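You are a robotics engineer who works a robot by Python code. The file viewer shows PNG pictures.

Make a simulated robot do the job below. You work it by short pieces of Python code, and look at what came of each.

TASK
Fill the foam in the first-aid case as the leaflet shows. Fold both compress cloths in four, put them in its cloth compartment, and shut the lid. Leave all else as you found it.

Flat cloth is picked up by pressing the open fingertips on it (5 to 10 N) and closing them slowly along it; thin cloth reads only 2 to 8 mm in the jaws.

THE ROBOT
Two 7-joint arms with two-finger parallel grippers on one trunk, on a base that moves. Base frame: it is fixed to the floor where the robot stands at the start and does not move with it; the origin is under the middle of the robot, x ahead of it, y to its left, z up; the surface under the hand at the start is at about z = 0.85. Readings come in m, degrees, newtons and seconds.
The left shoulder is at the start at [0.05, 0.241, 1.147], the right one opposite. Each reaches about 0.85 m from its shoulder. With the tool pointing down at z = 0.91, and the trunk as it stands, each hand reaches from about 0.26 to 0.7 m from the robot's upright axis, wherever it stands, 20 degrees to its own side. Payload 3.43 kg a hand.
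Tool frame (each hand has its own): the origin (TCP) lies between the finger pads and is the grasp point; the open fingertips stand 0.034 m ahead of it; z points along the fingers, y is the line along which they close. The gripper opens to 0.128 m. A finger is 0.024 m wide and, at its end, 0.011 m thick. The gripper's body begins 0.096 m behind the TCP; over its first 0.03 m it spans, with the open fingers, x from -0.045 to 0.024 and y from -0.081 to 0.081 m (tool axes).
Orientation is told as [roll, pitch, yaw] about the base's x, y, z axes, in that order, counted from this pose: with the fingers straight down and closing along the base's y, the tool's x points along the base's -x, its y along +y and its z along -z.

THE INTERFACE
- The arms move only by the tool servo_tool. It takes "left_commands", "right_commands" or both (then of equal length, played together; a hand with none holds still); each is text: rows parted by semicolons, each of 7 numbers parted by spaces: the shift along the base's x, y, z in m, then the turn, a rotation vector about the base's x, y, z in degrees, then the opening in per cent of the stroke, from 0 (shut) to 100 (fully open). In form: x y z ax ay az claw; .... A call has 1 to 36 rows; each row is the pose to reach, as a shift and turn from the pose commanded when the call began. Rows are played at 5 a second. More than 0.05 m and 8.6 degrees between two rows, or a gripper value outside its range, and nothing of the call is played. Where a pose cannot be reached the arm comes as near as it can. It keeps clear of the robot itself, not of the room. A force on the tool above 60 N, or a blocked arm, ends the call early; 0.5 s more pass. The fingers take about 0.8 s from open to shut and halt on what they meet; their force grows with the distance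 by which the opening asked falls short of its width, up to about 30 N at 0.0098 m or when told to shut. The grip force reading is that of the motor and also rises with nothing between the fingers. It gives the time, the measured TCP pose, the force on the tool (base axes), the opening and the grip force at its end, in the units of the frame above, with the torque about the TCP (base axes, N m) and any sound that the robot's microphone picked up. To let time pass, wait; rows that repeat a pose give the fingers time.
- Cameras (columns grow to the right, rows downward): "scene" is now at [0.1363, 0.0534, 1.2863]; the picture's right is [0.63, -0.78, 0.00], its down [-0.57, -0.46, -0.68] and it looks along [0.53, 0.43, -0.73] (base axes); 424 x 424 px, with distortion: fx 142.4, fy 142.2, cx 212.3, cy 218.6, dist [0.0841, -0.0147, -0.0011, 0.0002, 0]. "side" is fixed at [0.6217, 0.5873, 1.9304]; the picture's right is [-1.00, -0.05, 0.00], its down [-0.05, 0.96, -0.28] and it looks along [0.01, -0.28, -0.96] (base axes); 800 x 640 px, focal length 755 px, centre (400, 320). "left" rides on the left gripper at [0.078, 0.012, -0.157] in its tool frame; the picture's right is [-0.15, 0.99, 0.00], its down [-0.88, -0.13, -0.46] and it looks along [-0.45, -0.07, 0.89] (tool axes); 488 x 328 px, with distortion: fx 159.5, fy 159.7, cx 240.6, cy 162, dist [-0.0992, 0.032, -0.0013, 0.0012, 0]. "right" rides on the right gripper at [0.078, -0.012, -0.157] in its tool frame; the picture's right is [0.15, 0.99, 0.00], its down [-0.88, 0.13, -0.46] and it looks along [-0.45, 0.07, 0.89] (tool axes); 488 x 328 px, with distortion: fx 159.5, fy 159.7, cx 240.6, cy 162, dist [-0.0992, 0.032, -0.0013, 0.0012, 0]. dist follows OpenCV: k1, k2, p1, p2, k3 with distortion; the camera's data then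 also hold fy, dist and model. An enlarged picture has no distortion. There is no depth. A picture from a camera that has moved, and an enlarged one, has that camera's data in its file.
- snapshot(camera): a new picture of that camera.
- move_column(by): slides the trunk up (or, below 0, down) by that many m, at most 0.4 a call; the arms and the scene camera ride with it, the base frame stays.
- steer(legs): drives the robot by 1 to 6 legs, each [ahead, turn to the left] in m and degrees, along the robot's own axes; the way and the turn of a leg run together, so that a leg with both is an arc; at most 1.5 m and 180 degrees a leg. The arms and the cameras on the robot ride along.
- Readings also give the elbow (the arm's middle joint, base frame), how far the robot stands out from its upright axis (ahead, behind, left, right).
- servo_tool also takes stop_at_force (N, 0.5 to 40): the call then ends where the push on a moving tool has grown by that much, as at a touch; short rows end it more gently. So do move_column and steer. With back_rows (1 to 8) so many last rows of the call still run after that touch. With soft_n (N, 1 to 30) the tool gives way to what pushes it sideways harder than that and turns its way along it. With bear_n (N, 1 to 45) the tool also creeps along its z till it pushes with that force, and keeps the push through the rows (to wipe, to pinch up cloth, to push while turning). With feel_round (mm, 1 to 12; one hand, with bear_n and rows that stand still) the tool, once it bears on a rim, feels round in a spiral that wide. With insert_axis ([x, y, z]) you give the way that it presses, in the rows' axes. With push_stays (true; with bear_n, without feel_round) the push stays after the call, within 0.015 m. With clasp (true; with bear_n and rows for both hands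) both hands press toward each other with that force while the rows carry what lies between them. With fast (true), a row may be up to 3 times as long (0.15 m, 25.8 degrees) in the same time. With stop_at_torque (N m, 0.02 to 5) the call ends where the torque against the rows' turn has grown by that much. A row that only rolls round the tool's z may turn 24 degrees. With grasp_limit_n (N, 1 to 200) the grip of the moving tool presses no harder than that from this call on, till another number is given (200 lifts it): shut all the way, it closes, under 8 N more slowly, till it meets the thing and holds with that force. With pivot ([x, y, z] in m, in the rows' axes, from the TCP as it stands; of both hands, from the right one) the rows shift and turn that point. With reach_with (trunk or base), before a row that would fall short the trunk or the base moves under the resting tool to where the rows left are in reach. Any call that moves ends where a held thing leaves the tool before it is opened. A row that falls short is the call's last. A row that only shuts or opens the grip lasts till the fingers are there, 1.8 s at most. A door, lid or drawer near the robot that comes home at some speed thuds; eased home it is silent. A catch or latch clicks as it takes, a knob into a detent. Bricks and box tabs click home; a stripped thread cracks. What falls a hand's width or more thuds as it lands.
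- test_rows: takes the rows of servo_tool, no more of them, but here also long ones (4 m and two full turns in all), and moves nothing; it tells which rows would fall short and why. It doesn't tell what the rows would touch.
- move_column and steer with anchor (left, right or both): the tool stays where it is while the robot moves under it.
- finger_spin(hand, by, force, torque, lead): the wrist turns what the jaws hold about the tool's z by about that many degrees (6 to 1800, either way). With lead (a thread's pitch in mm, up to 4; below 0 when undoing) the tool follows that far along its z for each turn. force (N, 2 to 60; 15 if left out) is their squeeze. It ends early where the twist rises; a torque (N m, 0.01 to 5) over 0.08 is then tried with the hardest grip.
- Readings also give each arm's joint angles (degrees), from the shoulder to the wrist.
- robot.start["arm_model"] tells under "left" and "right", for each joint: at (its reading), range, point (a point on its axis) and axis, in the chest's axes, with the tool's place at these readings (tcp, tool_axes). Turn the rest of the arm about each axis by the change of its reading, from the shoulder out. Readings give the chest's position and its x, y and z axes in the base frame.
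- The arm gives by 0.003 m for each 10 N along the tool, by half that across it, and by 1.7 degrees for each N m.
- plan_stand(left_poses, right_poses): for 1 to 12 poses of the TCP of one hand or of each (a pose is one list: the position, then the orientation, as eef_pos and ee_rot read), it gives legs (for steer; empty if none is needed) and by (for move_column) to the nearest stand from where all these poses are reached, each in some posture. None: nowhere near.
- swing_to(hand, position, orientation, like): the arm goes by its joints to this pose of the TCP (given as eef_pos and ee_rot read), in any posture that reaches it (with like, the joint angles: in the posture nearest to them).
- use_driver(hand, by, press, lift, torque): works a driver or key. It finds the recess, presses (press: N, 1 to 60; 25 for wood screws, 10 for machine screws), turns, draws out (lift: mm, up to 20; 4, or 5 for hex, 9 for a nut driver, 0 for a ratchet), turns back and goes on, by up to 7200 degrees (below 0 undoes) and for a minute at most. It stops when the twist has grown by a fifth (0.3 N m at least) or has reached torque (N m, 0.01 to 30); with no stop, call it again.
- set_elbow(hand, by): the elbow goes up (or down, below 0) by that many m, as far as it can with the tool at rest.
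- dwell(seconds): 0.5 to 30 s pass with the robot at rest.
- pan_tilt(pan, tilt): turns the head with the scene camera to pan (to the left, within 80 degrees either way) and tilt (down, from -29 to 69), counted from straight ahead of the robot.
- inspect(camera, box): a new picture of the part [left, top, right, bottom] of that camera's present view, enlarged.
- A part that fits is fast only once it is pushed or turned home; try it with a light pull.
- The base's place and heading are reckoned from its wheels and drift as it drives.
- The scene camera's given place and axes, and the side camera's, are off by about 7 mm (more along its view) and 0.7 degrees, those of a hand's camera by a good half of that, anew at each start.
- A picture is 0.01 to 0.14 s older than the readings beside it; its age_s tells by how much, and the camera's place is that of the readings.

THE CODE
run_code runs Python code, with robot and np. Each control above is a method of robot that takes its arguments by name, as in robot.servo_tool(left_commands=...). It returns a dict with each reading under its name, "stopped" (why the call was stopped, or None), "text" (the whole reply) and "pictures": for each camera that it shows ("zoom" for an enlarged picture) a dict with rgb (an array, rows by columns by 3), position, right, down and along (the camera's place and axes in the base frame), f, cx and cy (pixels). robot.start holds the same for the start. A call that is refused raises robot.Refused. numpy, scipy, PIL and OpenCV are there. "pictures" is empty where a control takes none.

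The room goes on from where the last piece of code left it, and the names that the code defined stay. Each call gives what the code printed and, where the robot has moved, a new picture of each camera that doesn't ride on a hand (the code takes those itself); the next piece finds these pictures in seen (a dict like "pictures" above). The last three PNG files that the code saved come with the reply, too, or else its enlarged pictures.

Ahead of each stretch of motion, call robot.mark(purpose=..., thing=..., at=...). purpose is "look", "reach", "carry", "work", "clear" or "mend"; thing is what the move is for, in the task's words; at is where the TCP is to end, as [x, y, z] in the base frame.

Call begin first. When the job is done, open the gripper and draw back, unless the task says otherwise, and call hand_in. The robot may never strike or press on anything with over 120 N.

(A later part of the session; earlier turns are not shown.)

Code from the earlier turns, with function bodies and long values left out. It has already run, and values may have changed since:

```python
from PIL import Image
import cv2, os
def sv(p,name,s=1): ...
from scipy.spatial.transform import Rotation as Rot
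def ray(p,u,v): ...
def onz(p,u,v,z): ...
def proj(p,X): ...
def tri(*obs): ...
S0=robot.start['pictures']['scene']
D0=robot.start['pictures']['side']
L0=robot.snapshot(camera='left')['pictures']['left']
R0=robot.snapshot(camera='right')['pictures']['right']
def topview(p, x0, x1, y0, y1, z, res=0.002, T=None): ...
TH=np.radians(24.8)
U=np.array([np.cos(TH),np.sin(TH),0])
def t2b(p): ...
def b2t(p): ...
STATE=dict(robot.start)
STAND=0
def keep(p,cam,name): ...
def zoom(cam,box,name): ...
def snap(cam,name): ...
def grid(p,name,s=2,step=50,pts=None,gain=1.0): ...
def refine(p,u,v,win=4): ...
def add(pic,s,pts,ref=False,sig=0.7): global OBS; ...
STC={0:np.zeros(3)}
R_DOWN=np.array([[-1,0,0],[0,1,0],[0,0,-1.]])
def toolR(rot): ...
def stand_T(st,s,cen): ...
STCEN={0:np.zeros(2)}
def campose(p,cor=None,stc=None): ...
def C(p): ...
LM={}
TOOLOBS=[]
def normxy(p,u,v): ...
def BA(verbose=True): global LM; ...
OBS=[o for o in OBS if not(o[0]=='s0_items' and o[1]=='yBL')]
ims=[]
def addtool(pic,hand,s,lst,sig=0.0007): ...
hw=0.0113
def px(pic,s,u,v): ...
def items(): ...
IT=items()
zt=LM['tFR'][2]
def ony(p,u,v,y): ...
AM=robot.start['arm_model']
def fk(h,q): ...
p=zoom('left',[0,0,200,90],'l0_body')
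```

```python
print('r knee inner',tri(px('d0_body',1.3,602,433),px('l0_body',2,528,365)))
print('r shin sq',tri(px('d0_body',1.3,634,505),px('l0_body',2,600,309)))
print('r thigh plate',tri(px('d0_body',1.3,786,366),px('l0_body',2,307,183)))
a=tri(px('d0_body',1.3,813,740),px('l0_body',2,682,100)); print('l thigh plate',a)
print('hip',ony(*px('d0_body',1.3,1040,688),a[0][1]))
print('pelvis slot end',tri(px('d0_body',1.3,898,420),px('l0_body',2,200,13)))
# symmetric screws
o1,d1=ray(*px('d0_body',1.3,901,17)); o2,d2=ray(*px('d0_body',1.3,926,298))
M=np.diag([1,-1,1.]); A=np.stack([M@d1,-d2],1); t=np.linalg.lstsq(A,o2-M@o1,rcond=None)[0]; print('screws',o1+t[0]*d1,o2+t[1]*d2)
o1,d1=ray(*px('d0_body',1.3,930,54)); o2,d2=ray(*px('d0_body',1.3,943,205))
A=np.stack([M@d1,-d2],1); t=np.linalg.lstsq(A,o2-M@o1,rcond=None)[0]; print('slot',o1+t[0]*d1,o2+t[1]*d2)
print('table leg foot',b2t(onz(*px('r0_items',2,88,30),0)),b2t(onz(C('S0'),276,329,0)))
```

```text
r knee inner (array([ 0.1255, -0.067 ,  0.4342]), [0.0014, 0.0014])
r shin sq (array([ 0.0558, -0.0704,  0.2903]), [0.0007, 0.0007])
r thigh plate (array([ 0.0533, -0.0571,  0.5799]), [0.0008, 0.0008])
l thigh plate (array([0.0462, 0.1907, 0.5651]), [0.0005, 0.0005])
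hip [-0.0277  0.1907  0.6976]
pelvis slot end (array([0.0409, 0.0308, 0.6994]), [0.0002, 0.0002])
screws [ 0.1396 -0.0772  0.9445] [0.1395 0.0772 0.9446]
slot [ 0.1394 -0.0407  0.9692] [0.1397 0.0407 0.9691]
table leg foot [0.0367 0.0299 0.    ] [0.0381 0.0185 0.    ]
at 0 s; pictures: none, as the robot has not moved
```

```python
from scipy.spatial.transform import Slerp
THD=np.degrees(TH); ZT=0.847
def ori(yaw,tilt=0,roll=0):
    return Rot.from_euler('xyz',[roll,-tilt,yaw],degrees=True).as_matrix()@R_DOWN
def oriaz(yaw,tilt,az):
    # fingers closing as for yaw, leaning by tilt so that they point toward azimuth az
    a=np.radians(az); ax=np.array([np.sin(a),-np.cos(a),0])
    return Rot.from_rotvec(ax*np.radians(tilt)).as_matrix()@ori(yaw)
def SW(): return stand_T(STAND,STC[STAND],STCEN[STAND])
def cur(h):
    Rz,d=SW(); return Rz@np.array(STATE[h+'_eef_pos'])+d, Rz@toolR(STATE[h+'_ee_rot'])
def told(X):
    Rz,d=SW(); return Rz.T@(np.array(X,float)-d)
GR={'left':0.128,'right':0.128}
def tcp(tip,R): return np.array(tip,float)-0.034*R[:,2]
def path(h,wps,v=0.04,w=7.0,blend=0.04,vend=0.35,start=None,nmin=1):
    # wps: (pos,R,opening[,blend]); returns list of (pos,R,opening)
    p0,R0=cur(h) if start is None else start[:2]; g0=GR[h] if start is None else start[2]
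    P=[p0];Rs=[R0];G=[g0];B=[0]
    for q in wps:
        P.append(np.array(q[0],float) if q[0] is not None else P[-1]); Rs.append(q[1] if q[1] is not None else Rs[-1]); G.append(q[2] if q[2] is not None else G[-1]); B.append(q[3] if len(q)>3 else blend)
    def lerp(a,b,t): return (a[0]+(b[0]-a[0])*t, Rot.from_rotvec(t*Rot.from_matrix(b[1]@a[1].T).as_rotvec()).as_matrix()@a[1], a[2]+(b[2]-a[2])*t)
    K=list(zip(P,Rs,G)); D=[K[0]]
    for i in range(1,len(K)):
        a=D[-1]
        if i<len(K)-1:
            l0=np.linalg.norm(P[i]-P[i-1])+1e-9; l1=np.linalg.norm(P[i+1]-P[i])+1e-9
            e=lerp(K[i],K[i-1],min(.5,B[i]/l0)); f=lerp(K[i],K[i+1],min(.5,B[i]/l1))
            D+=[lerp(a,e,t) for t in np.linspace(0,1,21)[1:]]
            D+=[lerp(lerp(e,K[i],t),lerp(K[i],f,t),t) for t in np.linspace(0,1,13)[1:]]
        else: D+=[lerp(a,K[i],t) for t in np.linspace(0,1,21)[1:]]
    s=[0]
    for a,b in zip(D[:-1],D[1:]):
        s.append(s[-1]+max(np.linalg.norm(b[0]-a[0])/v,np.degrees(Rot.from_matrix(b[1]@a[1].T).magnitude())/w,1e-6))
    s=np.array(s); L=s[-1]
    n=nmin
    while True:
        k=np.arange(n); sp=np.minimum(1,np.minimum(0.45+0.3*k,vend+0.3*(n-1-k)))
        if sp.sum()>=L: break
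        n+=1
    ss=np.cumsum(sp)/sp.sum()*L; out=[]
    for x in ss:
        j=min(max(np.searchsorted(s,x)-1,0),len(D)-2); out.append(lerp(D[j],D[j+1],np.clip((x-s[j])/(s[j+1]-s[j]),0,1)))
    return out
def hold(pl,n=1,g=None): return pl+[(pl[-1][0],pl[-1][1],pl[-1][2] if g is None else g)]*n
def rows(h,pl):
    p0,R0=cur(h); Rz,_=SW(); o=[]
    for p,R,g in pl:
        d=Rz.T@(p-p0); r=Rz.T@np.degrees(Rot.from_matrix(R@R0.T).as_rotvec())
        o.append('%.5f %.5f %.5f %.3f %.3f %.3f %.2f'%(*d,*r,np.clip(g/0.128*100,0,100)))
    return '; '.join(o)
def upd(r):
    for k,v in r.items():
        if k not in('pictures','text'): STATE[k]=v
    return r
def rep(r,hs=('left','right')):
    print('t',r.get('time_s'),'stopped:',r['stopped'],'chest z',STATE['chest position'][2])
    for h in hs:
        p,R=cur(h); print(' ',h,'T',b2t(p).round(4),'rot',STATE[h+'_ee_rot'],'w',STATE[h+'_width'],'gf',STATE[h+'_grasp_force'],'F',STATE[h+'_force'],'M',STATE[h+'_ft_torque'],'q',STATE[h+'_joint angles'],'el',b2t(SW()[0]@np.array(STATE[h+'_elbow'])+SW()[1]).round(3))
    known=('time_s','left_','right_','trunk travel','robot x','stands out','chest ','head pan')
    for l in r['text'].split('\n'):
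        if l.strip() and not l.startswith(known): print('  >',l)
def cmds(left,right):
    n=max(len(left or []),len(right or [])); kw={}
    for h,pl in(('left',left),('right',right)):
        if pl: kw[h+'_commands']=rows(h,hold(pl,n-len(pl)))
    return kw
def go(left=None,right=None,quiet=False,**k):
    r=upd(robot.servo_tool(**cmds(left,right),**k))
    for h,pl in(('left',left),('right',right)):
        if pl: GR[h]=pl[-1][2]
    if not quiet or r['stopped']: rep(r,[h for h,pl in(('left',left),('right',right)) if pl])
    return r
def test(left=None,right=None): print(robot.test_rows(**cmds(left,right))['text'])
def mark(purpose,thing,at): robot.mark(purpose=purpose,thing=thing,at=[round(float(x),4) for x in told(at)])
def chest(stand=None):
    if stand is not None:
        u,v,phi,z=stand; return t2b([u,v,z]),Rot.from_euler('z',phi+THD,degrees=True).as_matrix()
    Rz,d=SW(); return Rz@np.array(STATE['chest position'])+d, Rz@np.array(STATE['chest axes']).T
def ik(h,p,R,q0,ch,el=None,it=40):
    c,Rc=ch; pt=Rc.T@(p-c); Rt=Rc.T@R; q=np.array(q0,float); rg=np.array(AM[h]['range'])
    for _ in range(it):
        x,Rx,pts,axs=fk(h,q); e=np.concatenate([pt-x,0.25*Rot.from_matrix(Rt@Rx.T).as_rotvec()])
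        J=np.vstack([np.cross(axs,x-pts).T,0.25*axs.T])
        if el is not None:
            Je=np.zeros(7); Je[:3]=np.cross(axs[:3],pts[3]-pts[:3])[:,2]; J=np.vstack([J,0.15*Je]); e=np.append(e,0.15*(el-pts[3][2]))
        W=np.ones(7)
        for _2 in range(2):
            Jw=J*W; dq=W*(Jw.T@np.linalg.solve(Jw@Jw.T+1e-4*np.eye(len(e)),e))
            W[((q<=rg[:,0]+1.01)&(dq<0))|((q>=rg[:,1]-1.01)&(dq>0))]=0
        dq=np.degrees(dq); dq*=min(1,15/(np.abs(dq).max()+1e-9)); q=np.clip(q+dq,rg[:,0]+1,rg[:,1]-1)
        if np.abs(dq).max()<0.02: break
    x,Rx,pts,axs=fk(h,q)
    return q,np.linalg.norm(pt-x)+0.25*Rot.from_matrix(Rt@Rx.T).magnitude(),(Rc@pts.T).T+c
def rect(a,e1,e2,n=0.01):
    a,e1,e2=map(np.array,(a,e1,e2)); return np.array([a+s*e1+t*e2 for s in np.linspace(0,1,int(np.linalg.norm(e1)/n)+2) for t in np.linspace(0,1,int(np.linalg.norm(e2)/n)+2)])
OBST={'leaflet':t2b(np.vstack([rect([0.207,0.008,0.85],[0.154,0,0.262],[0,0.424,0]),rect([0.385,0.095,0.85],[-0.075,0,0.175],[0,0.001,0]),rect([0.385,0.34,0.85],[-0.075,0,0.175],[0,0.001,0])])),'wall':t2b(rect([0.62,-0.2,0.85],[0,0,0.7],[0,1.6,0],0.02))}
def lidpts(th):
    t=np.radians(th); r=np.array([-np.cos(t),0,np.sin(t)]); n=np.array([np.sin(t),0,np.cos(t)]); a=np.array([0.302,0.467,0.909])
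    return t2b(np.vstack([rect(a,0.256*r,[0,0.432,0]),rect(a+0.022*n,0.256*r,[0,0.432,0]),rect(a+0.256*r+[0,0.179,0],0.022*r,[0,0.072,0])]))
def segd(P,a,b):
    d=b-a; t=np.clip((P-a)@d/(d@d),0,1); return np.linalg.norm(P-a-t[:,None]*d,axis=1)
def boxd(Q,lo,hi): return np.linalg.norm(np.maximum(np.maximum(np.array(lo)-Q,Q-np.array(hi)),0),axis=1)
def clear(h,p,R,g,pts):
    out={}; cy=0.012 if h=='left' else -0.012
    for nm,P in OBST.items():
        Q=(P-p)@R; hw=max(0.065,g/2+0.018)
        d={'upper':segd(P,pts[1],pts[3]).min()-0.055,'fore':segd(P,pts[3],pts[5]).min()-0.045,'wrist':np.linalg.norm(P-pts[5],axis=1).min()-0.06,
           'neck':segd(P,pts[5],p-0.15*R[:,2]).min()-0.042,'body':boxd(Q,[-.045,-hw,-.16],[.035,hw,-.09]).min(),'cam':boxd(Q,[.03,cy-.025,-.215],[.105,cy+.025,-.135]).min(),'fing':boxd(Q,[-.014,-g/2-.018,-.09],[.014,g/2+.018,.034]).min()}
        k=min(d,key=d.get); out[nm]=(d[k],k)
    return out
def check(h,pl,q0=None,ch=None,el=None,show=True):
    q=STATE[h+'_joint angles'] if q0 is None else q0; ch=ch or chest(); worst={}; emax=0; Q=[]
    for i,(p,R,g) in enumerate(pl):
        q,e,pts=ik(h,p,R,q,ch,el); emax=max(emax,e); Q.append(q)
        for nm,(d,k) in clear(h,p,R,g,pts).items():
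            if nm not in worst or d<worst[nm][0]: worst[nm]=(round(float(d),3),k,i)
    Q=np.array(Q)
    if show: print(h,len(pl),'rows ikerr %.4f'%emax,worst,'q',q.round(0),'elbow',b2t(pts[3]).round(3),'\n     qmin',Q.min(0).round(0),'qmax',Q.max(0).round(0))
    return q
Rl=ori(THD,8); tipL=IT['tan']['c']+[0,0,-0.022]
pL=path('left',[(tcp(tipL,Rl)+[0,0,0.075]-0.02*U,Rl,0.065),(tcp(tipL,Rl)+[0,0,0.04],Rl,0.065)])
Rr=ori(10,12); tipR=IT['red']['c']+[0.002,0,-0.011]
pR=path('right',[(tcp(tipR,Rr)+[-0.01,0,0.06],Rr,0.045),(tcp(tipR,Rr)+[0,0,0.03],Rr,0.045)])
check('left',pL); check('right',pR); test(pL,pR)
```

```text
left 8 rows ikerr 0.0000 {'leaflet': (0.033, 'body', 7), 'wall': (0.236, 'body', 7)} q [-56. 145.  28.  64. 130. -64.  32.] elbow [0.064 0.664 1.276] 
     qmin [-56. 123.  17.  64. 121. -84.  15.] qmax [-18. 145.  28.  94. 130. -64.  34.]
right 5 rows ikerr 0.0000 {'leaflet': (0.162, 'fing', 4), 'wall': (0.541, 'body', 4)} q [  93.   20.  -85.  103.  -97.   92. -107.] elbow [-0.182 -0.041  1.167] 
     qmin [  93.   16.  -85.  103.  -97.   92. -107.] qmax [ 99.  20. -79. 104. -80. 101. -94.]
every row is in reach
at 0 s; pictures: scene, side
```

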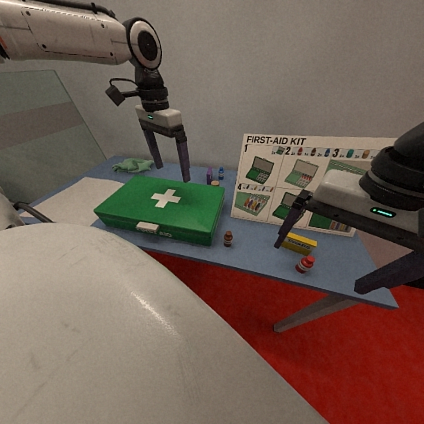

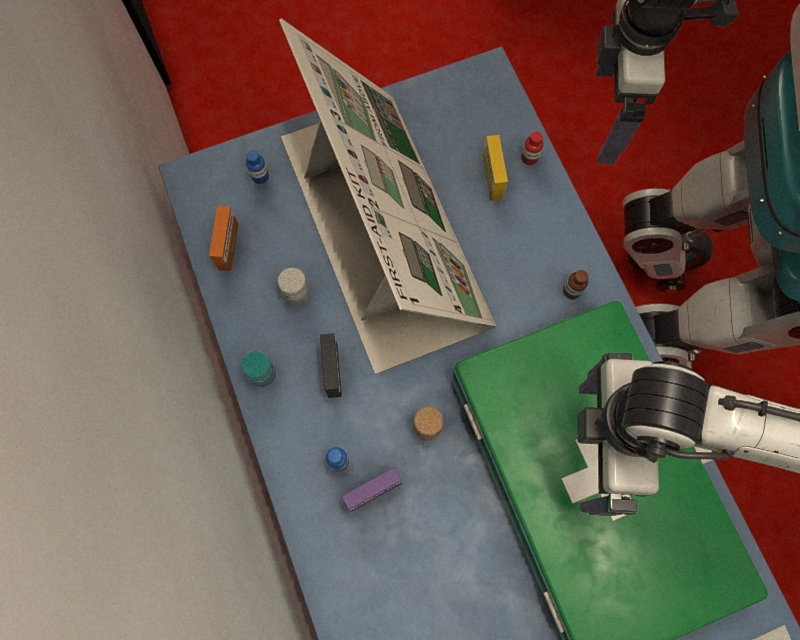

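```python
Rp=ori(31.8,20); ap=np.array([np.cos(np.radians(31.8)),np.sin(np.radians(31.8)),0])
tipP=IT['purple']['c']-0.003*ap+[0,0,-0.02]
Rb=ori(THD-8,30); tipB=IT['blue2']['c']+0.005*U+[0,0,-0.009]
for nm,R,tip in [('tan',Rl,tipL),('purple',Rp,tipP),('blue2',Rb,tipB)]:
    print(nm); pl=[(tcp(tip,R)+[0,0,0.07],R,0.05),(tcp(tip,R),R,0.05)]
    print(robot.test_rows(left_commands=rows('left',pl))['text'])
    check('left',path('left',pl))
    check('left',pl,q0=[90,30,-70,70,-90,70,-90])
for nm,R,tip in [('tan',Rl,t2b([0.155,0.355,0.885])),('purple',ori(THD,20),t2b([0.15,0.285,0.885])),('blue2',Rb,t2b([0.16,0.42,0.903]))]:
    print('stage',nm); pl=[(tcp(tip,R)+[0,0,0.07],R,0.05),(tcp(tip,R),R,0.05)]
    print(robot.test_rows(left_commands=rows('left',pl))['text'])
    check('left',path('left',pl))
    check('left',pl,q0=[90,30,-70,70,-90,70,-90])
```

```text
tan
every row is in reach
left 9 rows ikerr 0.0000 {'leaflet': (0.033, 'body', 8), 'wall': (0.236, 'body', 8)} q [-60. 145.  27.  65. 129. -59.  33.] elbow [0.072 0.661 1.26 ] 
     qmin [-60. 123.  17.  64. 121. -84.  15.] qmax [-18. 145.  28.  94. 130. -59.  33.]
left 2 rows ikerr 0.0000 {'leaflet': (0.033, 'body', 1), 'wall': (0.236, 'body', 1)} q [  87.   49.  -83.   65.  -99.   87. -139.] elbow [0.08  0.71  1.137] 
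     qmin [  87.   48.  -83.   63.  -99.   87. -141.] qmax [  94.   49.  -82.   65.  -98.   95. -139.]
purple
left hand would fall short: row 2 (row 2: joint 1, 2 at its end (1 is at the shoulder); short by 0.012 m and 0.0 degrees; another posture of the arm reaches the last pose; with reach_with the robot looks for a place from which the rows are in reach)
left 10 rows ikerr 0.0130 {'leaflet': (0.078, 'body', 7), 'wall': (0.145, 'fing', 9)} q [-65. 146.  21.  52. 133. -48.  30.] elbow [0.081 0.652 1.241] 
     qmin [-65. 123.  17.  46. 120. -84.  14.] qmax [-18. 146.  28.  93. 133. -48.  30.]
left 2 rows ikerr 0.0000 {'leaflet': (0.078, 'body', 0), 'wall': (0.145, 'fing', 1)} q [  87.   44.  -84.   46. -106.   74. -146.] elbow [0.087 0.687 1.135] 
     qmin [  87.   43.  -84.   44. -106.   74. -148.] qmax [  94.   44.  -83.   46. -105.   82. -146.]
blue2
left hand would fall short: row 2 (row 2: joint 1, 2 at its end (1 is at the shoulder); short by 0.035 m and 0.0 degrees; another posture of the arm reaches the last pose; with reach_with the robot looks for a place from which the rows are in reach)
left 11 rows ikerr 0.0205 {'leaflet': (0.051, 'body', 8), 'wall': (0.106, 'fing', 10)} q [-65. 146.  25.  55. 128. -36.  22.] elbow [0.08  0.651 1.241] 
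     qmin [-65. 122.  17.  49. 120. -84.  13.] qmax [-18. 146.  33.  94. 128. -36.  22.]
left 2 rows ikerr 0.0000 {'leaflet': (0.05, 'body', 0), 'wall': (0.106, 'fing', 1)} q [  86.   42.  -83.   46. -107.   63. -157.] elbow [0.09  0.675 1.132] 
     qmin [  86.   41.  -83.   44. -107.   63. -159.] qmax [  93.   42.  -82.   46. -106.   71. -157.]
stage tan
every row is in reach
left 11 rows ikerr 0.0073 {'leaflet': (0.052, 'fing', 10), 'wall': (0.35, 'body', 0)} q [-65. 146.  59. 104.  98. -69.  89.] elbow [0.078 0.644 1.251] 
     qmin [-65. 123.  17.  97.  98. -84.  17.] qmax [-16. 146.  63. 106. 127. -62.  89.]
left 2 rows ikerr 0.0000 {'leaflet': (0.052, 'fing', 1), 'wall': (0.438, 'body', 1)} q [ 88.  38. -87. 103. -99.  92. -91.] elbow [0.095 0.654 1.141] 
     qmin [ 88.  37. -87. 101. -99.  92. -92.] qmax [ 95.  38. -83. 103. -92.  99. -91.]
stage purple
left hand would fall short: row 1, 2 (row 1: joint 1, 2 at its end (1 is at the shoulder); short by 0.052 m and 4.0 degrees; the last pose is in reach with the trunk moved by 0.05 m; with reach_with the robot looks for a place from which the rows are in reach)
left 13 rows ikerr 0.0800 {'leaflet': (0.058, 'fing', 12), 'wall': (0.35, 'body', 0)} q [-65. 146.  62. 113.  83. -65. 103.] elbow [0.078 0.644 1.251] 
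     qmin [-65. 122.  16.  98.  83. -84.  17.] qmax [-15. 146.  74. 113. 122. -59. 103.]
left 2 rows ikerr 0.0000 {'leaflet': (0.058, 'fing', 1), 'wall': (0.457, 'fing', 1)} q [  91.   25.  -93.  102. -109.   91.  -78.] elbow [0.098 0.582 1.154] 
     qmin [  91.   25.  -93.  100. -109.   91.  -81.] qmax [  98.   25.  -88.  102. -102.   97.  -78.]
stage blue2
every row is in reach
left 10 rows ikerr 0.0000 {'leaflet': (0.059, 'fing', 9), 'wall': (0.353, 'body', 0)} q [-43. 146.  34. 131.  70. -55. 112.] elbow [0.032 0.671 1.328] 
     qmin [-43. 121.  16.  99.  70. -83.  17.] qmax [-13. 146.  34. 131. 119. -50. 112.]
left 2 rows ikerr 0.0000 {'leaflet': (0.059, 'fing', 1), 'wall': (0.442, 'fing', 0)} q [  90.   54.  -92.  131. -122.   91.  -86.] elbow [0.069 0.736 1.146] 
     qmin [  90.   53.  -92.  130. -122.   91.  -89.] qmax [  98.   54.  -86.  131. -110.   96.  -86.]
at 0 s; pictures: scene, side
```

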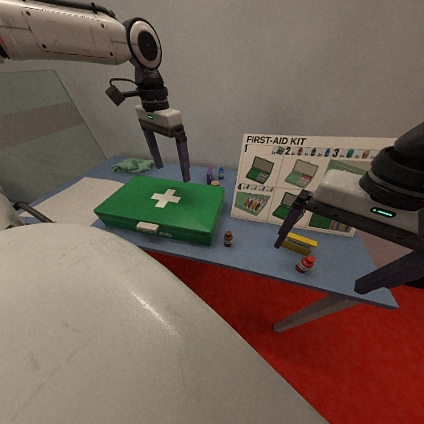

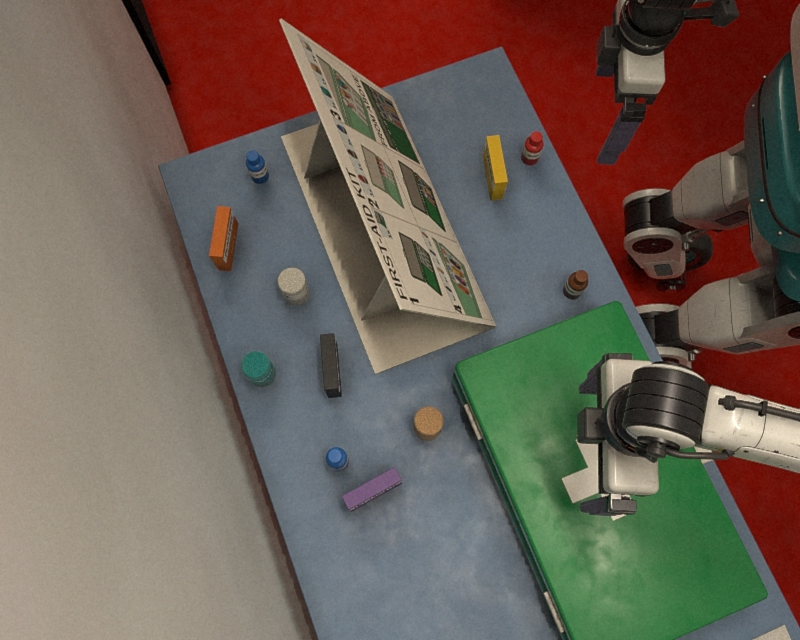

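```python
ch=chest(); q0=np.array(STATE['left_joint angles'])
def jpath(h,qa,qb,n=21,ch=None):
    c,Rc=ch or chest(); worst={}; out=[]
    for t in np.linspace(0,1,n):
        x,R,pts,_=fk(h,qa+(qb-qa)*t); x=Rc@x+c; R=Rc@R; pts=(Rc@pts.T).T+c; out.append(np.r_[b2t(x),np.degrees(np.arccos(-R[2,2])),b2t(pts[3])])
        for nm,(d,k) in clear(h,x,R,0.128,pts).items():
            if nm not in worst or d<worst[nm][0]: worst[nm]=(round(float(d),3),k,round(t,2))
    return np.array(out),worst
for tgt in [t2b([0.22,0.62,1.07]),t2b([0.28,0.58,1.05])]:
  for like in ([100,45,-80,85,90,-90,30],[100,45,-80,85,-90,90,-140]):
    q,e,pts=ik('left',tgt,ori(15,5),like,ch); o,w=jpath('left',q0,q)
    print(b2t(tgt),q.round(0),e.round(4),w); print(o[::4].round(3))
```

```text
[0.22 0.62 1.07] [ 106.   72.  -80.   95.   94. -110.   39.] 0.0 {'leaflet': (0.132, 'fing', np.float64(1.0)), 'wall': (0.344, 'body', np.float64(0.0))}
[[ 0.201  0.646  1.057  0.052 -0.047  0.816  1.302]
 [ 0.187  0.72   1.055  4.425 -0.089  0.865  1.261]
 [ 0.177  0.736  1.028  9.739 -0.097  0.886  1.203]
 [ 0.184  0.705  1.009 12.64  -0.071  0.88   1.158]
 [ 0.201  0.657  1.021  9.676 -0.028  0.853  1.148]
 [ 0.22   0.62   1.07   5.     0.008  0.819  1.181]]
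[0.22 0.62 1.07] [ 105.   72.  -80.   95.  -86.  110. -141.] 0.0 {'leaflet': (0.102, 'fing', np.float64(0.9)), 'wall': (0.16, 'fing', np.float64(0.25))}
[[  0.201   0.646   1.057   0.052  -0.047   0.816   1.302]
 [  0.377   0.738   1.158  55.819  -0.089   0.865   1.261]
 [  0.399   0.701   1.288  96.694  -0.097   0.886   1.203]
 [  0.304   0.553   1.28  100.056  -0.071   0.879   1.158]
 [  0.211   0.494   1.132  59.026  -0.028   0.853   1.148]
 [  0.22    0.62    1.07    5.      0.008   0.819   1.181]]
[0.28 0.58 1.05] [ 103.   61.  -83.   80.   90. -105.   35.] 0.0 {'leaflet': (0.067, 'fing', np.float64(1.0)), 'wall': (0.29, 'body', np.float64(1.0))}
[[ 0.201  0.646  1.057  0.052 -0.047  0.816  1.302]
 [ 0.199  0.728  1.044  6.456 -0.085  0.867  1.249]
 [ 0.201  0.74   1.001 13.082 -0.083  0.883  1.183]
 [ 0.22   0.694  0.972 16.276 -0.045  0.864  1.137]
 [ 0.249  0.629  0.986 12.091  0.008  0.822  1.136]
 [ 0.28   0.58   1.05   5.     0.046  0.771  1.187]]
[0.28 0.58 1.05] [ 103.   61.  -83.   80.  -90.  105. -145.] 0.0 {'leaflet': (0.029, 'fing', np.float64(0.9)), 'wall': (0.135, 'fing', np.float64(0.45))}
[[ 0.201  0.646  1.057  0.052 -0.047  0.816  1.302]
 [ 0.383  0.762  1.14  54.219 -0.085  0.867  1.249]
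 [ 0.43   0.741  1.246 93.797 -0.083  0.883  1.183]
 [ 0.368  0.572  1.239 99.686 -0.044  0.864  1.136]
 [ 0.279  0.472  1.102 60.801  0.008  0.822  1.136]
 [ 0.28   0.58   1.05   5.     0.046  0.771  1.187]]
at 0 s; pictures: none, as the robot has not moved
```

```python
tgt=t2b([0.23,0.61,1.07]); q,e,pts=ik('left',tgt,ori(18,9),[100,60,-82,90,92,-100,36],ch); o,w=jpath('left',q0,q); print(q.round(0),w,o[:,2].min())
mark('reach','tan roll',tcp(tipL,Rl))
r=upd(robot.swing_to(hand='left',position=[float(x) for x in tgt],orientation=[0,-9,18],like=[float(x) for x in q])); rep(r)
pL=path('left',[(tcp(tipL,Rl)+[0,0,0.085]-0.015*U,Rl,0.065),(tcp(tipL,Rl)+[0,0,0.045],Rl,0.065)])
pR=path('right',[(tcp(tipR,Rr)+[-0.01,0,0.065],Rr,0.045),(tcp(tipR,Rr)+[0,0,0.03],Rr,0.045)])
check('left',pL); check('right',pR)
if r['stopped'] is None:
    r=go(pL,pR)
    def fz(cam,name,X,half=45,s=1.5,extra=None,gain=1.4):
        p=snap(cam,name+'_w'); c=proj(C(p),X)[0]; H,W=p['rgb'].shape[:2]; hx=half*max(1,W/H)
        cx=np.clip(c[0],hx,W-hx); cy=np.clip(c[1],half,H-half)
        p=zoom(cam,[cx-hx,cy-half,cx+hx,cy+half],name); return p
    p=fz('left','l1',IT['tan']['c'],50); grid(p,'a.png',2,pts=proj(C(p),[IT['tan']['c'],IT['blue2']['c'],LM['pFR'],LM['pFL']]),gain=1.3)
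    p=fz('right','r1',IT['red']['c'],50); grid(p,'b.png',2,pts=proj(C(p),[IT['red']['c'],LM['yFR'],LM['yFL'],LM['yBR'],LM['yBL']]),gain=1.3)
```

```text
[ 105.   72.  -80.   97.   92. -107.   43.] {'leaflet': (0.116, 'fing', np.float64(1.0)), 'wall': (0.344, 'body', np.float64(0.0))} 1.006731397879155
t 4.3 stopped: None chest z 1.1469
  left T [0.2299 0.61   1.0702] rot [0.1, -8.8, 17.9] w 0.128 gf 0.0 F [1.6, -0.5, -1.8] M [0.07, 0.4, -0.11] q [102.7, 71.6, -76.9, 96.8, 90.9, -108.2, 42.8] el [0.012 0.816 1.177]
  right T [-0.0252  0.237   1.0332] rot [0.0, 0.1, -0.1] w 0.128 gf 0.1 F [1.2, 0.3, 1.2] M [0.04, 0.2, -0.08] q [100.4, 15.5, -78.7, 102.3, -76.9, 101.4, -90.9] el [-0.17  -0.018  1.205]
left 7 rows ikerr 0.0000 {'leaflet': (0.033, 'body', 6), 'wall': (0.236, 'body', 6)} q [ 92.  48. -83.  64.  82. -92.  40.] elbow [0.081 0.708 1.156] 
     qmin [  92.   48.  -83.   64.   82. -107.   40.] qmax [102.  69. -78.  94.  90. -92.  44.]
right 5 rows ikerr 0.0000 {'leaflet': (0.162, 'fing', 4), 'wall': (0.541, 'body', 4)} q [  94.   20.  -86.  103.  -96.   91. -107.] elbow [-0.182 -0.041  1.169] 
     qmin [  94.   16.  -86.  103.  -96.   91. -107.] qmax [100.  20. -79. 104. -80. 100. -94.]
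t 6.3 stopped: None chest z 1.1474
  left T [0.3529 0.5299 0.9623] rot [-0.1, -8.0, 24.9] w 0.0645 gf 0.0 F [0.7, 1.7, 0.1] M [-0.35, 0.17, -0.03] q [90.5, 48.1, -80.9, 63.9, 80.9, -92.5, 39.9] el [0.081 0.707 1.152]
  right T [0.0383 0.1913 0.9642] rot [0.1, -11.9, 9.8] w 0.0456 gf 0.2 F [1.5, 0.4, 2.1] M [0.04, 0.24, -0.05] q [96.3, 20.5, -88.4, 103.3, -94.7, 88.8, -106.9] el [-0.184 -0.041  1.181]
  > left joints allow a turn about the tool's z of: [210.0, -130.0]
  > right joints allow a turn about the tool's z of: [280.0, -60.0]
at 6 s; pictures: scene, side, a.png, b.png
```

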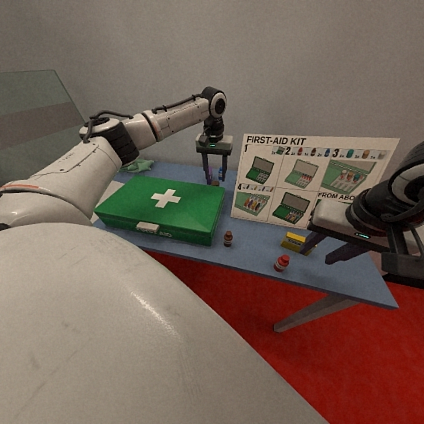

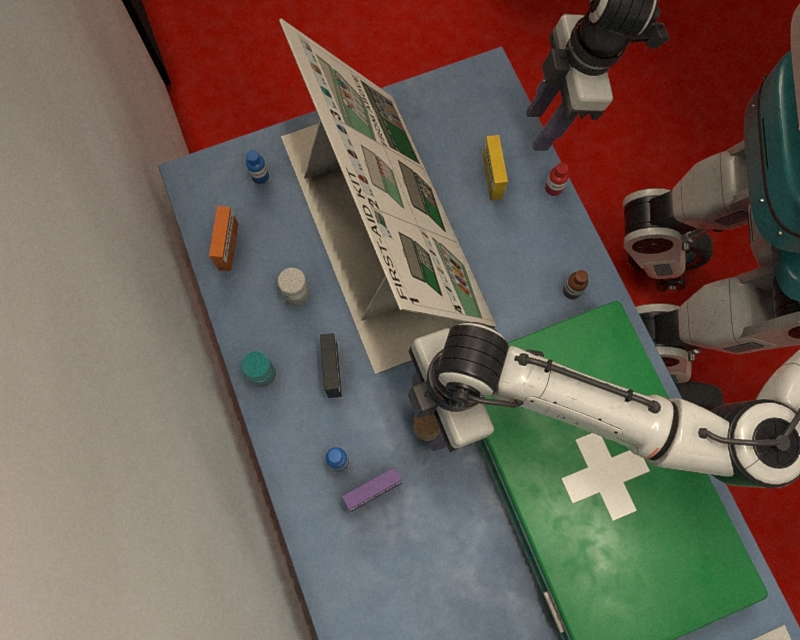

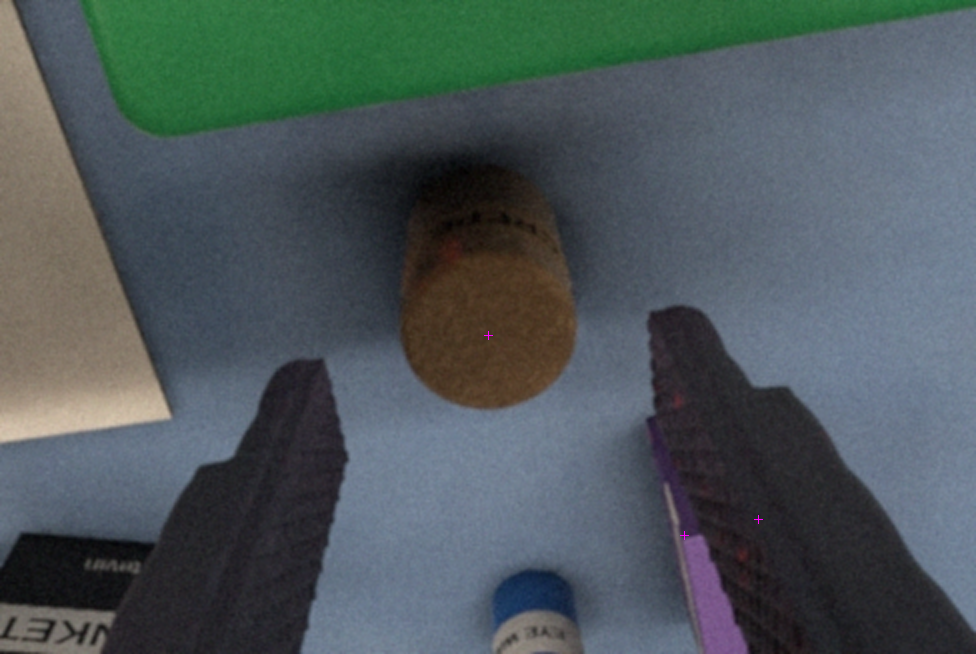

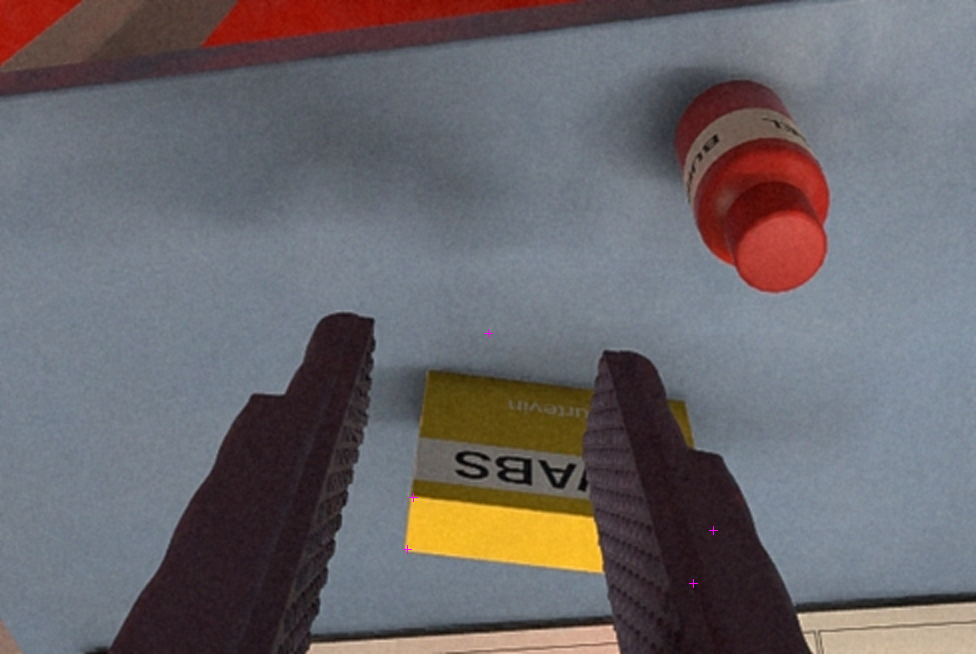

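```python
add('l1',2,dict(tan=(489,331),pFR=(685,536)),sig=1.2)
add('r1',2,dict(yFR=(413,497),yBR=(406,549),ybFR=(428,371),red2=(781,251)),sig=1.0)
p=zoom('side',[480,110,630,230],'d1'); grid(p,'a.png',1,pts=proj(C(p),[LM['yFR'],LM['yFL'],LM['yBR'],LM['yBL']]),gain=1.3)
p=zoom('scene',[250,215,330,295],'s1'); grid(p,'b.png',2,gain=1.3)
p=zoom('scene',[295,125,400,230],'s1_leaf'); grid(p,'c.png',2,gain=1.3)
```

```text
at 6 s; pictures: a.png, b.png, c.png
```

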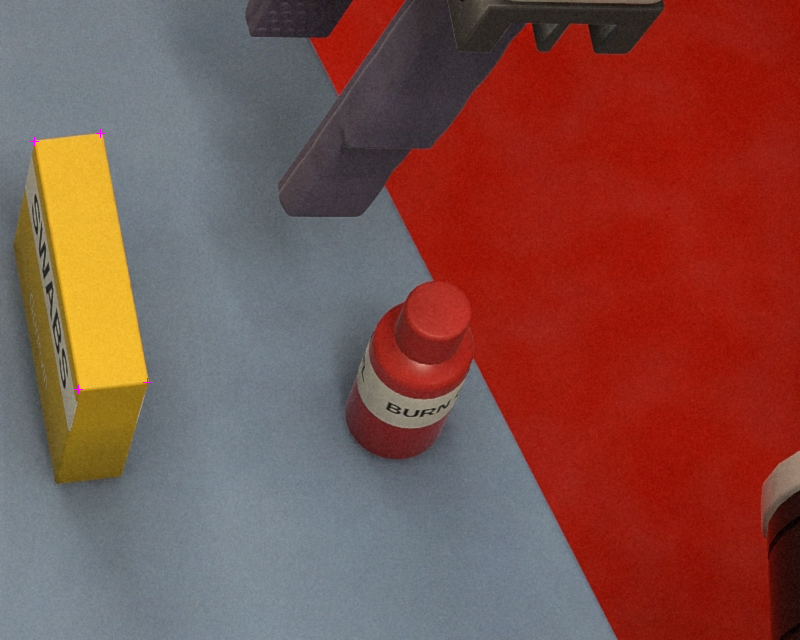

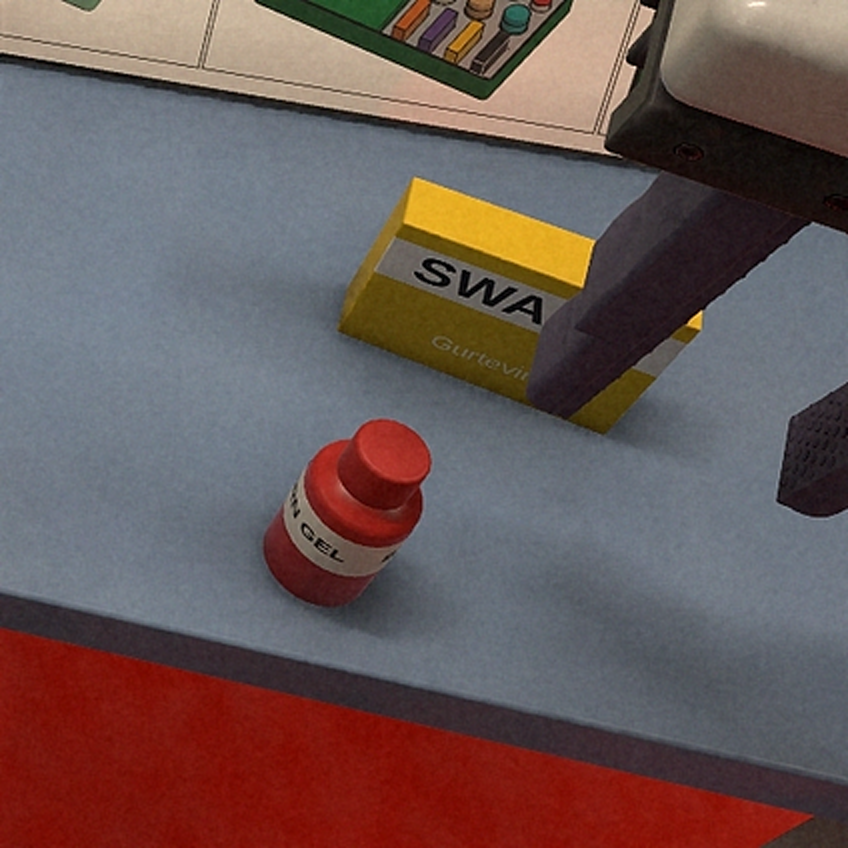

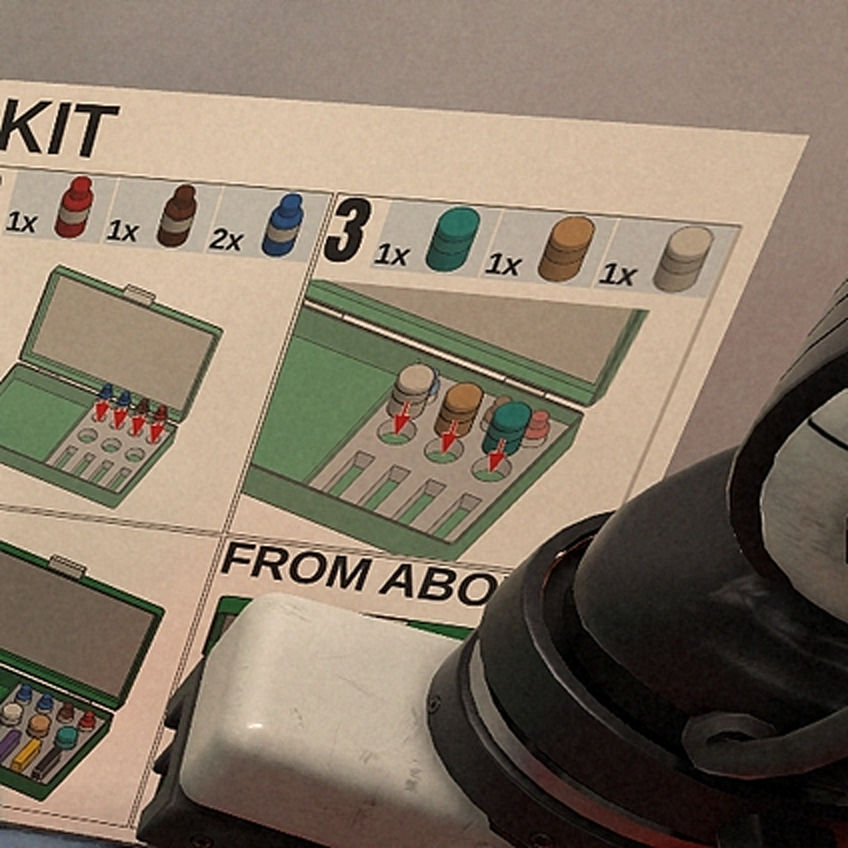

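```python
add('d1',1,dict(red2=(438,309)),sig=1.2); add('s1',2,dict(red2=(392,454),yBL=(415,178),yFL=(399,225),ybFL=(338,330),ybFR=(603,434)))
add('s1_leaf',2,dict(lfTR=(810,136)))
BA(); IT.update({k:v for k,v in items().items()}); IT['red']['c']=LM['red2'].copy(); print(b2t(IT['red']['c']),b2t(IT['tan']['c']))
tipL=IT['tan']['c']+[0,0,-0.022]; tipR=IT['red']['c']+[0.002,0,-0.011]
pR=path('right',[(tcp(tipR,Rr)+[0,0,0.032],Rr,0.045,0.015),(tcp(tipR,Rr),Rr,0.045)],v=0.025)
pL=path('left',[(tcp(tipL,Rl),Rl,0.062)],v=0.025)
check('left',pL); check('right',pR)
mark('reach','tan roll and red bottle',tcp(tipL,Rl))
r=go(pL,pR)
p=fz('right','r2',IT['red']['c'],35); grid(p,'a.png',2,pts=proj(C(p),[IT['red']['c']]),gain=1.3)
p=fz('left','l2',IT['tan']['c'],35); grid(p,'b.png',2,pts=proj(C(p),[IT['tan']['c']]),gain=1.3)
```

```text
rms 0.42 tool [-0.3 -0.2 -0.1 -0.2  0.5  0.2  0.  -0.4  0.2  0.1  0.3 -0.4 -0.1  0.2 -0.7  0.5 -0.3 -0.1  0.1  0.4]
scene [-0.02 -0.51  0.29] [-0.1  0.5  6.7]
side [ 0.42 -0.26 -0.38] [-0.4 -1.9  7.5]
left [ 0.05 -0.17 -0.08] [-3.4 -1.1  1. ]
right [-0.27 -0.03  0.05] [ 1.6 -1.4 -3.7]
[0.0299 0.2526 0.9117] [0.3568 0.5301 0.9055]
left 4 rows ikerr 0.0000 {'leaflet': (0.033, 'body', 0), 'wall': (0.235, 'body', 0)} q [ 86.  49. -82.  65.  80. -87.  41.] elbow [0.079 0.711 1.134] 
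     qmin [ 86.  48. -82.  64.  80. -91.  40.] qmax [ 89.  49. -81.  65.  81. -87.  41.]
right 6 rows ikerr 0.0000 {'leaflet': (0.161, 'fing', 5), 'wall': (0.542, 'body', 0)} q [ 94.  12. -91. 105. -98.  87. -97.] elbow [-0.154 -0.004  1.169] 
     qmin [  94.   12.  -91.  104.  -98.   87. -105.] qmax [ 97.  19. -88. 105. -94.  90. -97.]
t 7.9 stopped: None chest z 1.1487
  left T [0.3514 0.5303 0.9167] rot [0.1, -8.2, 24.9] w 0.0613 gf 0.0 F [3.5, 0.9, 0.2] M [0.02, 0.62, 0.06] q [86.1, 49.1, -82.8, 65.7, 80.5, -86.8, 41.2] el [0.079 0.712 1.137]
  right T [0.0248 0.2538 0.9339] rot [0.0, -11.9, 10.3] w 0.0456 gf 0.0 F [1.4, -0.2, 1.2] M [0.17, 0.18, 0.08] q [94.0, 11.9, -91.0, 104.6, -98.1, 87.3, -97.2] el [-0.154 -0.004  1.17 ]
  > left joints allow a turn about the tool's z of: [210.0, -130.0]
  > right joints allow a turn about the tool's z of: [280.0, -70.0]
at 8 s; pictures: scene, side, a.png, b.png
```

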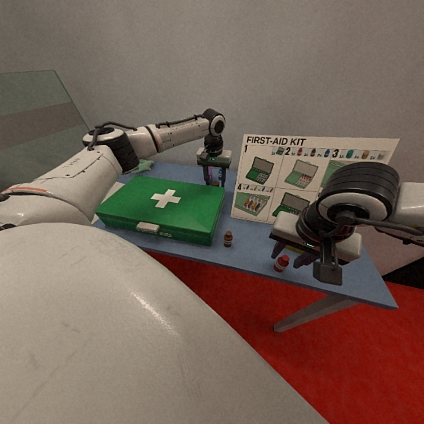

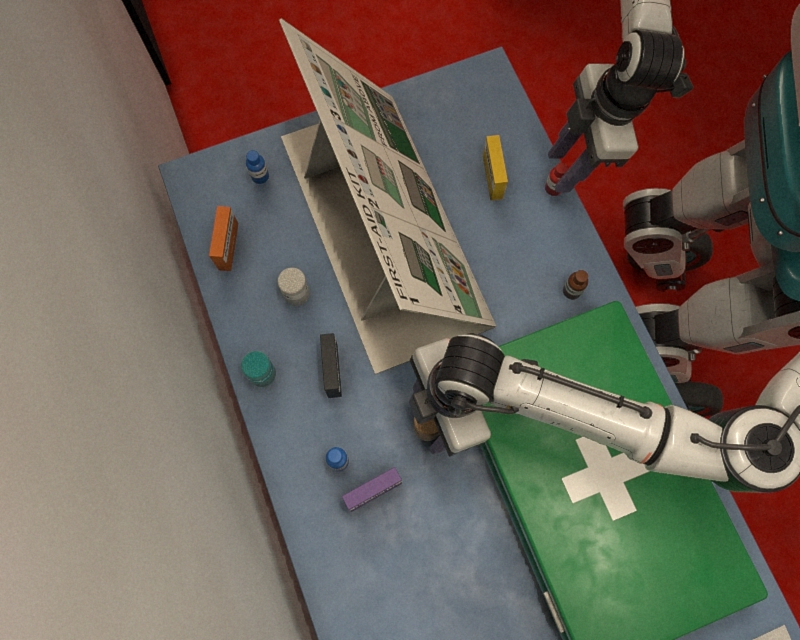

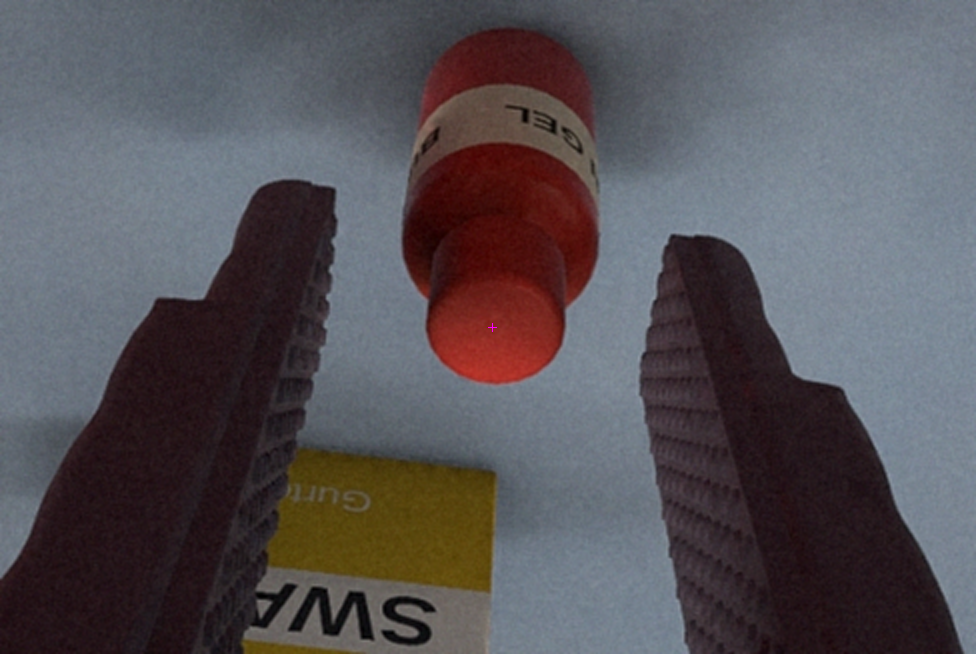

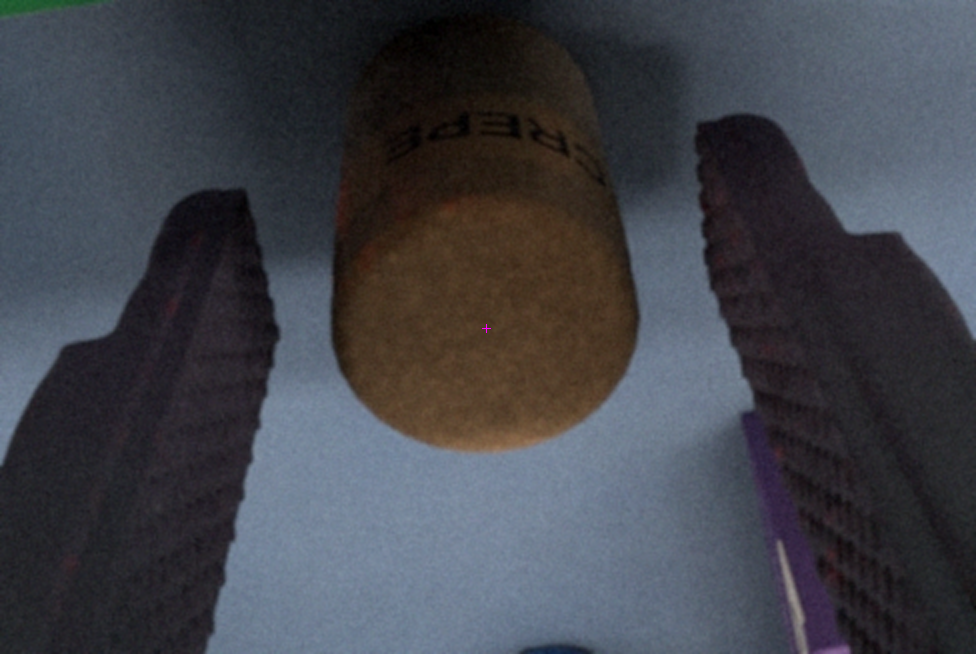

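```python
def still(h,g,n=1):
    p,R=cur(h); return [(p,R,g)]*n
r=go(still('left',0),still('right',0),grasp_limit_n=20)
HELD={}
def took(h,name):
    p,R=cur(h); HELD[h]=dict(name=name,off=R.T@(IT[name]['c']-p),R=R.copy(),ang=IT[name].get('ang'))
    print(h,name,'top in tool',HELD[h]['off'])
took('left','tan'); took('right','red')
def put_pose(h,top,dyaw=0):
    R=Rot.from_euler('z',dyaw,degrees=True).as_matrix()@HELD[h]['R']; return np.array(top)-R@HELD[h]['off'],R
p0,R0_=cur('left'); top=t2b([0.155,0.355,IT['tan']['c'][2]+0.0005]); p1,R1=put_pose('left',top)
pL=path('left',[(p0+[0,0,0.115],None,0,0.02),(t2b([0.2,0.5,p0[2]+0.115]),None,0,0.06),(p1+[0,0,0.09],R1,0,0.035),(p1,R1,0)],vend=0.15)
pr,Rr0=cur('right'); Rh=Rot.from_euler('z',-28,degrees=True).as_matrix()@Rr0
pR=path('right',[(pr+[0,0,0.08],None,0,0.04),([0.33,-0.29,1.03],Rh,0)])
check('left',pL); check('right',pR)
if 0.035<STATE['left_width']<0.042 and 0.015<STATE['right_width']<0.021:
    mark('carry','tan roll out from behind the lid',p1)
    r=go(pL,pR)
    p=fz('left','l3',top,50); grid(p,'a.png',2,pts=proj(C(p),[top]),gain=1.3)
```

```text
t 9.6 stopped: None chest z 1.1487
  left T [0.3514 0.5302 0.9167] rot [0.1, -8.2, 24.9] w 0.0386 gf 17.8 F [3.6, 1.0, 0.3] M [0.02, 0.63, 0.05] q [86.1, 49.1, -82.8, 65.7, 80.5, -86.8, 41.2] el [0.079 0.712 1.137]
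  right T [0.0249 0.253  0.9338] rot [0.0, -11.9, 10.2] w 0.0178 gf 17.5 F [1.6, -0.3, 0.7] M [0.16, 0.11, 0.05] q [93.9, 12.0, -91.0, 104.6, -98.1, 87.3, -97.3] el [-0.154 -0.005  1.169]
  > left joints allow a turn about the tool's z of: [210.0, -130.0]
  > right joints allow a turn about the tool's z of: [280.0, -70.0]
left tan top in tool [-0.0037 -0.0002  0.0119]
right red top in tool [-0.0002  0.0009  0.0227]
left 15 rows ikerr 0.0000 {'leaflet': (0.033, 'body', 3), 'wall': (0.237, 'body', 2)} q [ 87.  38. -85. 103.  80. -93.  89.] elbow [0.094 0.654 1.135] 
     qmin [  87.   37.  -85.   63.   80. -104.   39.] qmax [ 98.  57. -78. 104.  90. -89.  89.]
right 12 rows ikerr 0.0000 {'leaflet': (0.173, 'fing', 0), 'wall': (0.554, 'body', 0)} q [104.  74. -77. 137. -80. 103. -98.] elbow [-0.443 -0.143  1.178] 
     qmin [ 95.  12. -89. 104. -96.  89. -99.] qmax [104.  74. -77. 137. -80. 103. -90.]
t 13.1 stopped: None chest z 1.1526
  left T [0.15   0.3551 0.9169] rot [0.0, -8.2, 24.9] w 0.0386 gf 17.0 F [1.3, 0.5, 0.7] M [-0.04, 0.16, 0.17] q [86.0, 38.0, -85.3, 103.1, 79.2, -92.9, 89.3] el [0.095 0.655 1.136]
  right T [-0.1806  0.0036  1.0302] rot [-0.3, -12.2, -17.6] w 0.0178 gf 17.8 F [1.6, 2.5, -0.5] M [-0.39, 0.21, -0.17] q [102.7, 73.5, -76.7, 137.6, -80.8, 102.9, -98.1] el [-0.443 -0.143  1.181]
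  > left joints allow a turn about the tool's z of: [260.0, -80.0]
  > right joints allow a turn about the tool's z of: [270.0, -70.0]
at 13 s; pictures: scene, side, a.png
```

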